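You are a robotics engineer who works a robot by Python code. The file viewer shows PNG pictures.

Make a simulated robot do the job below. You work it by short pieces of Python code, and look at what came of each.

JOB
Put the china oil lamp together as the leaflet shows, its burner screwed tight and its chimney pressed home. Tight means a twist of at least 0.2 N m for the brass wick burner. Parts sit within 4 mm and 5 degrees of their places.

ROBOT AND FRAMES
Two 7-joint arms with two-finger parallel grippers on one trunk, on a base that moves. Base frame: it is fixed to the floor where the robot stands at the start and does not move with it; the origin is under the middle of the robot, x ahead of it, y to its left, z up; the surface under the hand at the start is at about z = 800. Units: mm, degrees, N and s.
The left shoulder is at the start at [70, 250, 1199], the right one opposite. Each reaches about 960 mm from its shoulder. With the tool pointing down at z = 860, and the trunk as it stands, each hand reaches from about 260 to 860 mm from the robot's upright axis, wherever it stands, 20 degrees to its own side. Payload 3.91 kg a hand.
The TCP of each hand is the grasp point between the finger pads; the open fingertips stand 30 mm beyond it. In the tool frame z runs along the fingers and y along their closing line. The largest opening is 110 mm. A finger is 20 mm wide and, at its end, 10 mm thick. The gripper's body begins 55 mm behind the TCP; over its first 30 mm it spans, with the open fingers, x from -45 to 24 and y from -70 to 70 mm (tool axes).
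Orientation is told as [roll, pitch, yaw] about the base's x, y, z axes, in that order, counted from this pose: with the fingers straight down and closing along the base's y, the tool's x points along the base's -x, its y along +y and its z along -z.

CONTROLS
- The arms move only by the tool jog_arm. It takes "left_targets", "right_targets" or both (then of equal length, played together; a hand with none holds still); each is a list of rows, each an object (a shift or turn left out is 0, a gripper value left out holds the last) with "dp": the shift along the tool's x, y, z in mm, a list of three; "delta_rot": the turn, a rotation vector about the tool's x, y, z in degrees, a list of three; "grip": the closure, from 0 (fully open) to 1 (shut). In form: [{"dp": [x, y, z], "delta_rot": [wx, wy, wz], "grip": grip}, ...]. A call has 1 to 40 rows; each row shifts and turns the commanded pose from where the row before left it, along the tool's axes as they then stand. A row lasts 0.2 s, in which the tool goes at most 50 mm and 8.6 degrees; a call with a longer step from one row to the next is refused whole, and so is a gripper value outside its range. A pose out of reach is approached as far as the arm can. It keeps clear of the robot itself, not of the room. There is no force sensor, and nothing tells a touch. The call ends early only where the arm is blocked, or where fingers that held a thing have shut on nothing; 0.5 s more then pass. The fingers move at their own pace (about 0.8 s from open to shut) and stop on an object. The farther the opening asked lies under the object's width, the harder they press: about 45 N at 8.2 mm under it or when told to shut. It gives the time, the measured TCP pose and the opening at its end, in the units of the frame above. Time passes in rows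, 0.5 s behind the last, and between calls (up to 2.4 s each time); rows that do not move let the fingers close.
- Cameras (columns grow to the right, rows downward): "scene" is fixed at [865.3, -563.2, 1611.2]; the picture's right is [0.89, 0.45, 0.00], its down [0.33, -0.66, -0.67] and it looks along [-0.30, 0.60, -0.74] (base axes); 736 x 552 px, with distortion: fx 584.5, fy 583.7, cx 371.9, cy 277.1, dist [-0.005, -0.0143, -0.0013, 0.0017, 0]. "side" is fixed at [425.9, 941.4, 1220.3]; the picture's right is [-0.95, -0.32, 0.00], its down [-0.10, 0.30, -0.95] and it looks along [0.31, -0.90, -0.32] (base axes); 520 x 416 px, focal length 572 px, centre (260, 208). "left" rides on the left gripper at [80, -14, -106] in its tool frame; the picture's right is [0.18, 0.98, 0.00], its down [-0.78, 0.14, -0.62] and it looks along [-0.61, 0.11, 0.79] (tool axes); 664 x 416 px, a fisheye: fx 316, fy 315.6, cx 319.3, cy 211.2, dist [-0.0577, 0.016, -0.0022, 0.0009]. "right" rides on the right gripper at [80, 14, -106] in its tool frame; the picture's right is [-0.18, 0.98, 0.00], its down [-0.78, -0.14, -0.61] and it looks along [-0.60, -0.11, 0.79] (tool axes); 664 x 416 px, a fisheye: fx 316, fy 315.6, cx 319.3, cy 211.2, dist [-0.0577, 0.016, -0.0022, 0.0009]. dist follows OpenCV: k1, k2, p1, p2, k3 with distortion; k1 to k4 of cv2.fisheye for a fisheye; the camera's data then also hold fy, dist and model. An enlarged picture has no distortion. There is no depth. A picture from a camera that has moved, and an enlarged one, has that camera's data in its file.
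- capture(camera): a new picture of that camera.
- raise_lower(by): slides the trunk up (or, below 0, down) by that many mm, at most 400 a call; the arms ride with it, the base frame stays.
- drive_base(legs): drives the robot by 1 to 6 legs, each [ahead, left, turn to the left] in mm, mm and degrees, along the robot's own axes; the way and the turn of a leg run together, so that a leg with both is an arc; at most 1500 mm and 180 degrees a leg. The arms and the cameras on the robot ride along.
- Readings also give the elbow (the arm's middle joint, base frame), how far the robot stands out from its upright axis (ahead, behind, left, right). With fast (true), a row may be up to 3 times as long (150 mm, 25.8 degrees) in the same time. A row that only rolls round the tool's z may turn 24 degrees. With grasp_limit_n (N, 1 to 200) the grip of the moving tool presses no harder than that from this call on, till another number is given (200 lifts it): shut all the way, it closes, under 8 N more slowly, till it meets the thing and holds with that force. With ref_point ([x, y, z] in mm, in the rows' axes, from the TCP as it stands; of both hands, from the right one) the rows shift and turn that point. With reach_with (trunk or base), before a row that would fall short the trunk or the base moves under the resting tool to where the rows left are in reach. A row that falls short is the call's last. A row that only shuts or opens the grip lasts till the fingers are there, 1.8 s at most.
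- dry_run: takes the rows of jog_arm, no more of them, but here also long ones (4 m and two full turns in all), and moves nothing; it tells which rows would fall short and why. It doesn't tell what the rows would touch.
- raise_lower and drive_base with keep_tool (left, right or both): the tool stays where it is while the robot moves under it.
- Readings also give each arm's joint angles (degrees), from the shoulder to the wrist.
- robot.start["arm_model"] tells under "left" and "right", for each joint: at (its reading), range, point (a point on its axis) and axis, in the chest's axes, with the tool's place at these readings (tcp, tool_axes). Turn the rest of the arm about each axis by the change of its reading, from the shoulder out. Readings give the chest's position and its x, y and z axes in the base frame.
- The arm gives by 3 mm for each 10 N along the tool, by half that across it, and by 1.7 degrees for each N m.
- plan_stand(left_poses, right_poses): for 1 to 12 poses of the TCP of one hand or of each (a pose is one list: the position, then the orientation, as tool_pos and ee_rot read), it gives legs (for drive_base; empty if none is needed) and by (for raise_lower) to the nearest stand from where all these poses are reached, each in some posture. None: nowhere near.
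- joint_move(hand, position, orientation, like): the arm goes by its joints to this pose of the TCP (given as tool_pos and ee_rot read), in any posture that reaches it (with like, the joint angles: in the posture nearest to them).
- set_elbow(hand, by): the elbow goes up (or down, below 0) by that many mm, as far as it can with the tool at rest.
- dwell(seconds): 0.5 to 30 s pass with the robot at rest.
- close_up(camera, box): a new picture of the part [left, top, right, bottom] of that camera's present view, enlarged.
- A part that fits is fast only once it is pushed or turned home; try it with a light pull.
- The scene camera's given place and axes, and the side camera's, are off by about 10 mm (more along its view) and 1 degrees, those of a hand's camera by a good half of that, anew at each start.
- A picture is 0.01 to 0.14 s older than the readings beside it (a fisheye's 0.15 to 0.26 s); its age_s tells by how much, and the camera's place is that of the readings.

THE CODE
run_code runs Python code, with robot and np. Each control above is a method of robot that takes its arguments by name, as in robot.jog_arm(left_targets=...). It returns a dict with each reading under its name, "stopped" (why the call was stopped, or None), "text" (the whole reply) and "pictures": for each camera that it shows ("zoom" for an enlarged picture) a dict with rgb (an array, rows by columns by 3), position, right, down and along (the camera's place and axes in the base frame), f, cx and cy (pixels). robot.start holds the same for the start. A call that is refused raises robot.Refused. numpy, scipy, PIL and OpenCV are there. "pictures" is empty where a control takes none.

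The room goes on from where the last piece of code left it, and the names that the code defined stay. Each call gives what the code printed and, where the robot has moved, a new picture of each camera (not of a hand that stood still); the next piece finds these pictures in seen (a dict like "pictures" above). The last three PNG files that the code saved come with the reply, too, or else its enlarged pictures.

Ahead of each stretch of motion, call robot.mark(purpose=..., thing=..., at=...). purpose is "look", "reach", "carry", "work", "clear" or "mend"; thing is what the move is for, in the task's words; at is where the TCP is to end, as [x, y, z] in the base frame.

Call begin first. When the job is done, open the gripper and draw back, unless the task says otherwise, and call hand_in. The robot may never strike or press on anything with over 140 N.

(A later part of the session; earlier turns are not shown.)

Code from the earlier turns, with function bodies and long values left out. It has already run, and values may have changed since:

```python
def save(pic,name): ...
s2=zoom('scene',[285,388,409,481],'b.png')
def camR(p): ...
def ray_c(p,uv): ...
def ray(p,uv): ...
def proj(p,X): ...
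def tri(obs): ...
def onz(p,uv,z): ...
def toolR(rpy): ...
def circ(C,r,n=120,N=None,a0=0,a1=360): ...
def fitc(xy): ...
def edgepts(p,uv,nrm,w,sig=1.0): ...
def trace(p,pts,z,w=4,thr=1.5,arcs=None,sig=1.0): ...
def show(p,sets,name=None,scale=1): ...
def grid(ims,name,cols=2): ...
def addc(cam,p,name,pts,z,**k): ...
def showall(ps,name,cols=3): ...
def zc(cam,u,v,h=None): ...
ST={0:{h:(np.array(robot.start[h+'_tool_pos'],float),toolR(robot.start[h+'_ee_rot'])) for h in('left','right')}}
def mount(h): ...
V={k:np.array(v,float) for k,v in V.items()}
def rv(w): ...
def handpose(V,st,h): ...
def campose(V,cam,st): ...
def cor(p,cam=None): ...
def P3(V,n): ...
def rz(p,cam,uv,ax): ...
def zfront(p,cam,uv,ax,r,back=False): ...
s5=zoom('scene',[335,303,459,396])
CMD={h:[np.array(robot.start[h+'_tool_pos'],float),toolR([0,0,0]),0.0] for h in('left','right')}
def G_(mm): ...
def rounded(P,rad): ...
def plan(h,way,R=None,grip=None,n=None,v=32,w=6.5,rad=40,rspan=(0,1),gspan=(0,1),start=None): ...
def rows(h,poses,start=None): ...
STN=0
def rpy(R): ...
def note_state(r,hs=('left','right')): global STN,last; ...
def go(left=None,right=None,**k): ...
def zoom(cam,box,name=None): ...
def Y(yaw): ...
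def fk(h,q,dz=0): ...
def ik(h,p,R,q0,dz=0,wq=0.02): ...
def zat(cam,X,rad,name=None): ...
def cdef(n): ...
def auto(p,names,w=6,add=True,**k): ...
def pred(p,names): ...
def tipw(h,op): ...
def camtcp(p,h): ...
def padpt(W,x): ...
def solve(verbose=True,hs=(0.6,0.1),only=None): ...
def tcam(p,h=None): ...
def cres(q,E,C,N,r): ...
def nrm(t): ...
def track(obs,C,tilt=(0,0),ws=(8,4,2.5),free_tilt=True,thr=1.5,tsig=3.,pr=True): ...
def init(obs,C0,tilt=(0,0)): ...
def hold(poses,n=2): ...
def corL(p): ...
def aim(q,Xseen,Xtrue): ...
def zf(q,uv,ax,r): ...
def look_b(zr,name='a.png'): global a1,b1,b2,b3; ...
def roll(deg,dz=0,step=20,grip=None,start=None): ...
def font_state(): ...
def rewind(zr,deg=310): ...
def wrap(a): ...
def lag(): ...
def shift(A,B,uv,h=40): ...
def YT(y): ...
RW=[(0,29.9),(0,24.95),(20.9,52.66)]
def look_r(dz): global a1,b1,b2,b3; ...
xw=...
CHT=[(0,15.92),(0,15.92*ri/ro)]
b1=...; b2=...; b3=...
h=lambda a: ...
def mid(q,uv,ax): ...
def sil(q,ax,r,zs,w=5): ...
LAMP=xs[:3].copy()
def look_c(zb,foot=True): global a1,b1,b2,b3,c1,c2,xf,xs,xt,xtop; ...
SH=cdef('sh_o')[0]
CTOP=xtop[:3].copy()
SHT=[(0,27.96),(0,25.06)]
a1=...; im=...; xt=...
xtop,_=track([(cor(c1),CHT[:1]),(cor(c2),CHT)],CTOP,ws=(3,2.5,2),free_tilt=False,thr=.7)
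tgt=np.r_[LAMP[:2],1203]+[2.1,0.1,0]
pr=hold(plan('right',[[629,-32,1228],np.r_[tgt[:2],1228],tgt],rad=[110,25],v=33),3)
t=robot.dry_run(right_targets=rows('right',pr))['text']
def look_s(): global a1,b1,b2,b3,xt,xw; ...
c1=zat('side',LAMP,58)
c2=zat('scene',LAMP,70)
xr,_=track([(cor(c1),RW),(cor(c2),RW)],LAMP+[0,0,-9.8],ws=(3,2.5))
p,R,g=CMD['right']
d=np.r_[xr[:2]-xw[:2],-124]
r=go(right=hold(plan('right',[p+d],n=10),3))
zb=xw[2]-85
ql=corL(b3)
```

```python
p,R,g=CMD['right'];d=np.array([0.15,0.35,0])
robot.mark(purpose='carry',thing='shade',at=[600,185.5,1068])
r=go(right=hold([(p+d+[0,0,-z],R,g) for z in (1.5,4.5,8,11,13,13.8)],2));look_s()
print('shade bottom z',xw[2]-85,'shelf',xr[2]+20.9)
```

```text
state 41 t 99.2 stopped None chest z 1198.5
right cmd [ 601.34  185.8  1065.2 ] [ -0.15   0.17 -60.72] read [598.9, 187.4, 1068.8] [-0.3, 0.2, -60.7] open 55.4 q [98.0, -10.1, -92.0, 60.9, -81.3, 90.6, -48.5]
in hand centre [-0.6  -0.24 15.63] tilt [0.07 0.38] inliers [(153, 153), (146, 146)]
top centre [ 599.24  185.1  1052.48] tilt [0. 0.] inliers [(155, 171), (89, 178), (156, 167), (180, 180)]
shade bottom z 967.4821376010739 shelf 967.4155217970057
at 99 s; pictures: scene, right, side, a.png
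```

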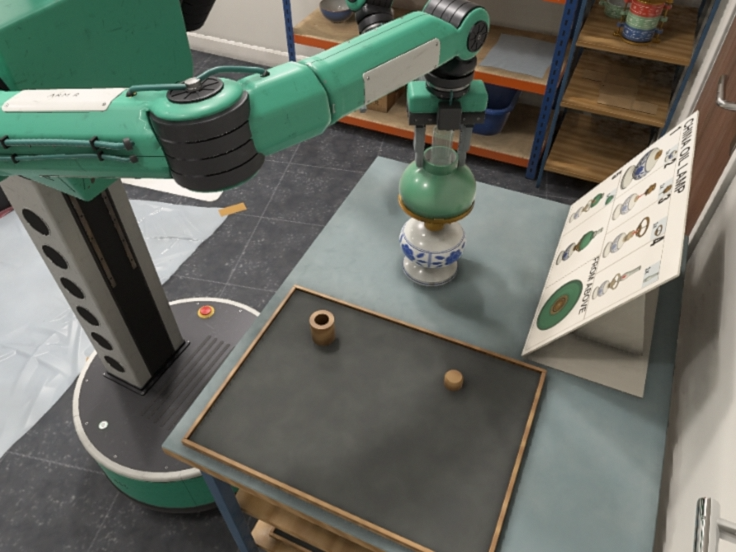

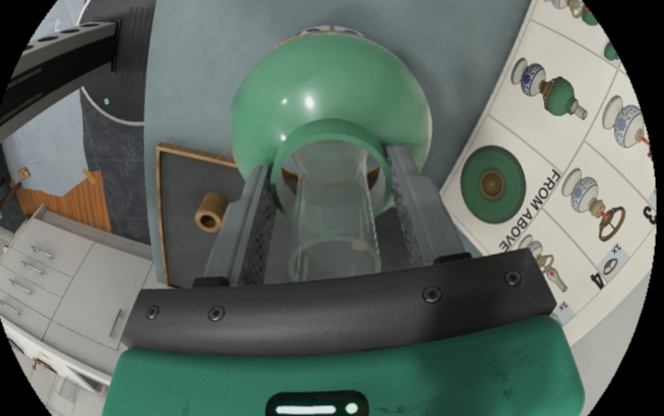

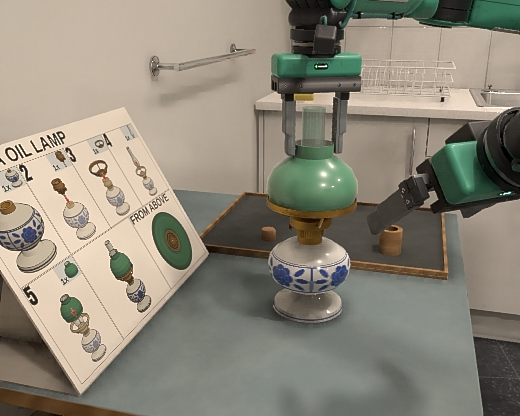

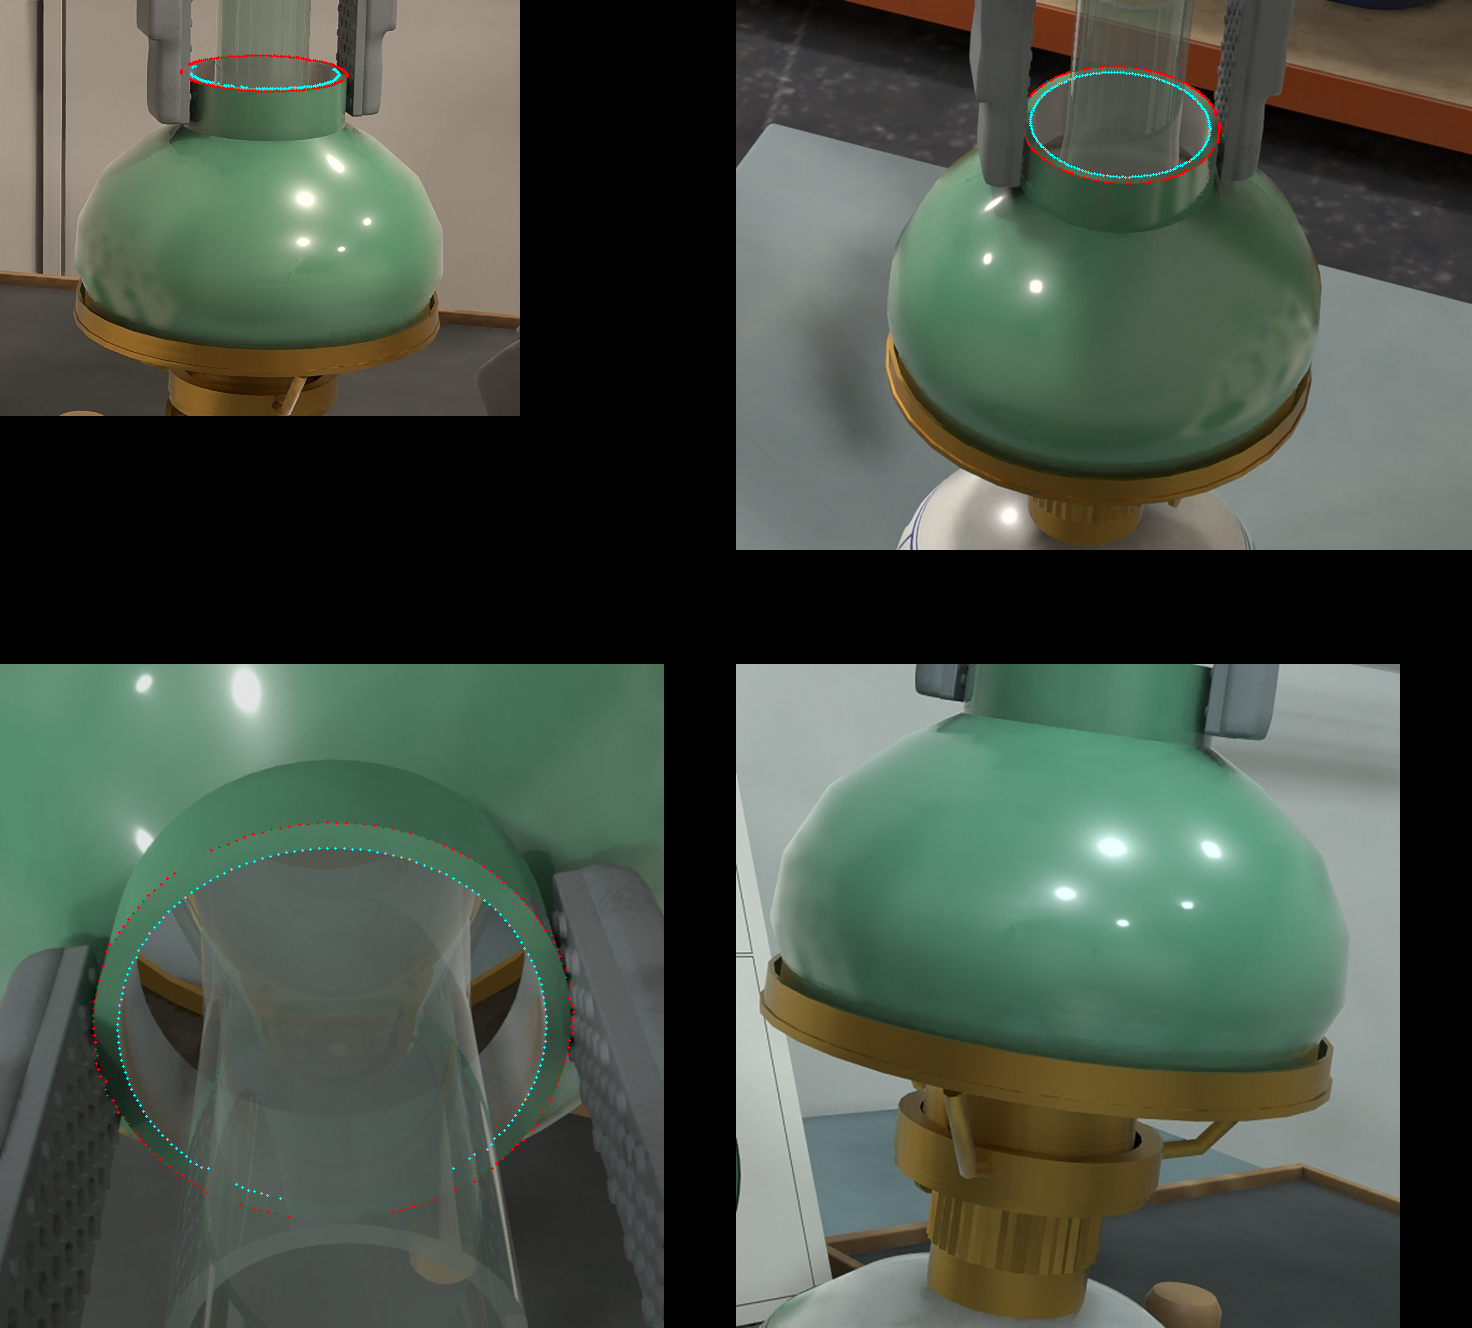

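```python
p,R,g=CMD['right'];p1=p+[0,0,1.2]
robot.mark(purpose='clear',thing='shade',at=[520,10,1175])
r=go(right=[(p1,R,g),(p1,R,G_(85))])
pr=hold(plan('right',[p1+[0,0,108],[520,10,1175]],grip=0.0,rad=36,v=36),3)
t=robot.dry_run(right_targets=rows('right',pr))['text'];print(t)
if 'every row' in t and r['right_opening']>80:
    r=go(right=pr)
    c1=zat('side',CTOP-[0,0,25],48);c2=zat('scene',CTOP-[0,0,25],48)
    print('chimney top',end=' ');x1,_=track([(cor(c1),CHT[:1]),(cor(c2),CHT)],CTOP,ws=(3,2.5,2),thr=.7)
    print('shade top',end=' ');x2,_=track([(cor(c1),SHT[:1]),(cor(c2),SHT)],xw[:3],ws=(3,2.5,2))
    font_state()
    grid([zat('side',[600,185,950],165)['rgb'],zat('scene',[600,185,950],165)['rgb'],zat('left',[600,185,950],160)['rgb'][::-1,::-1],zat('left',[600,185,935],40)['rgb'][::-1,::-1]],'a.png')
```

```text
state 42 t 99.9 stopped None chest z 1198.5
right cmd [ 601.34  185.8  1066.4 ] [ -0.15   0.17 -60.72] read [599.9, 187.4, 1067.3] [-0.4, 0.2, -60.7] open 84.6 q [98.0, -10.2, -92.0, 60.8, -81.3, 90.7, -48.4]
every row is in reach
state 43 t 103.1 stopped None chest z 1200.2
right cmd [ 520.   10. 1175.] [ -0.15   0.17 -60.72] read [519.0, 12.0, 1175.9] [-0.4, 0.1, -60.6] open 109.5 q [106.5, 17.3, -84.8, 96.7, -72.8, 98.0, -38.1]
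chimney top centre [ 599.99  185.4  1100.45] tilt [-0.07 -0.14] inliers [(175, 180), (174, 180), (170, 180)]
shade top centre [ 599.39  185.61 1052.4 ] tilt [-0.03  0.02] inliers [(167, 173), (180, 180), (180, 180)]
font turn [('side', np.float64(-0.3), np.float64(1.0)), ('scene', np.float64(-0.2), np.float64(0.99))]
at 103 s; pictures: scene, right, side, a.png
```

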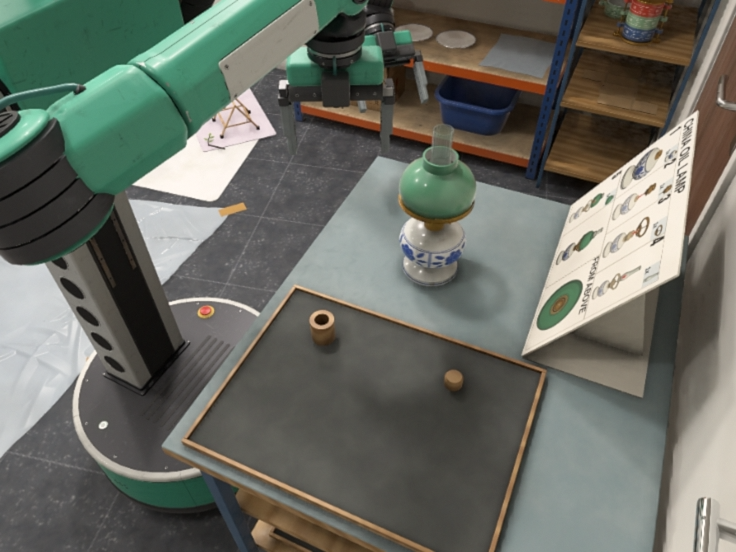

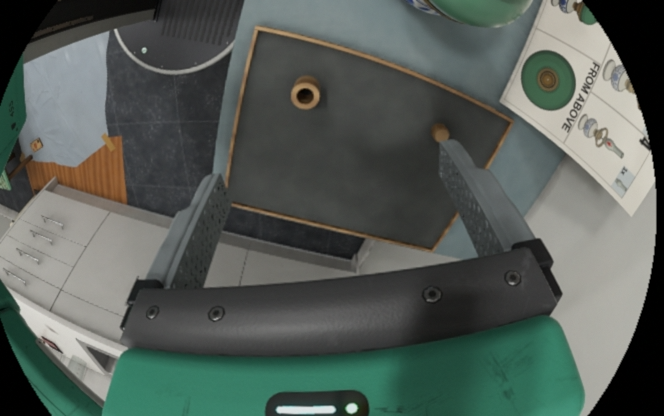

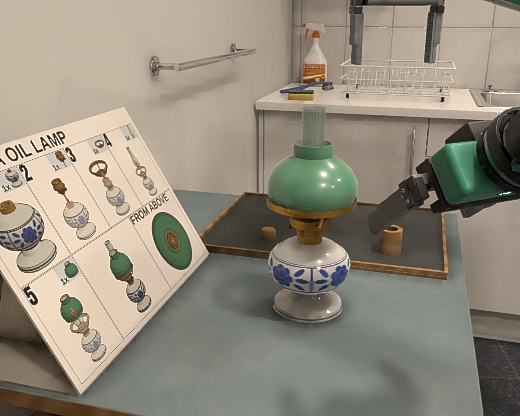

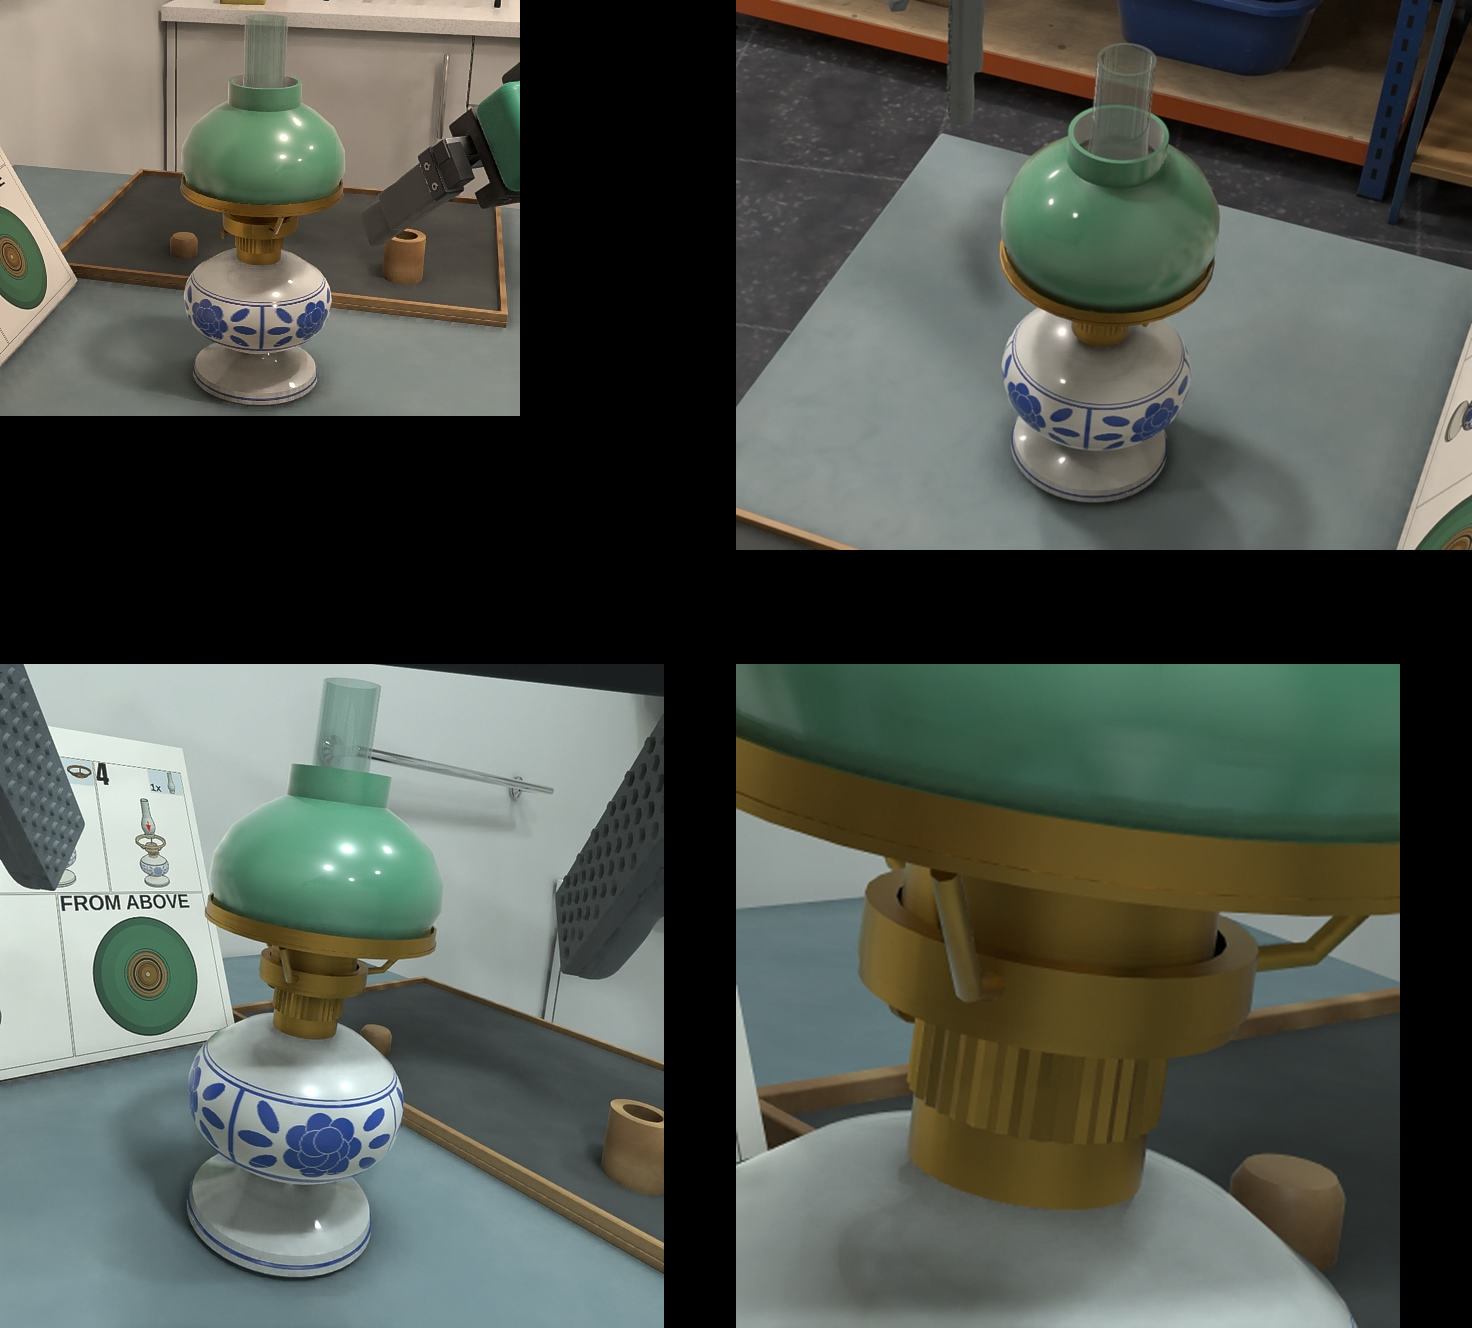

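Request:
hand_in()

```text
Handed in.
```

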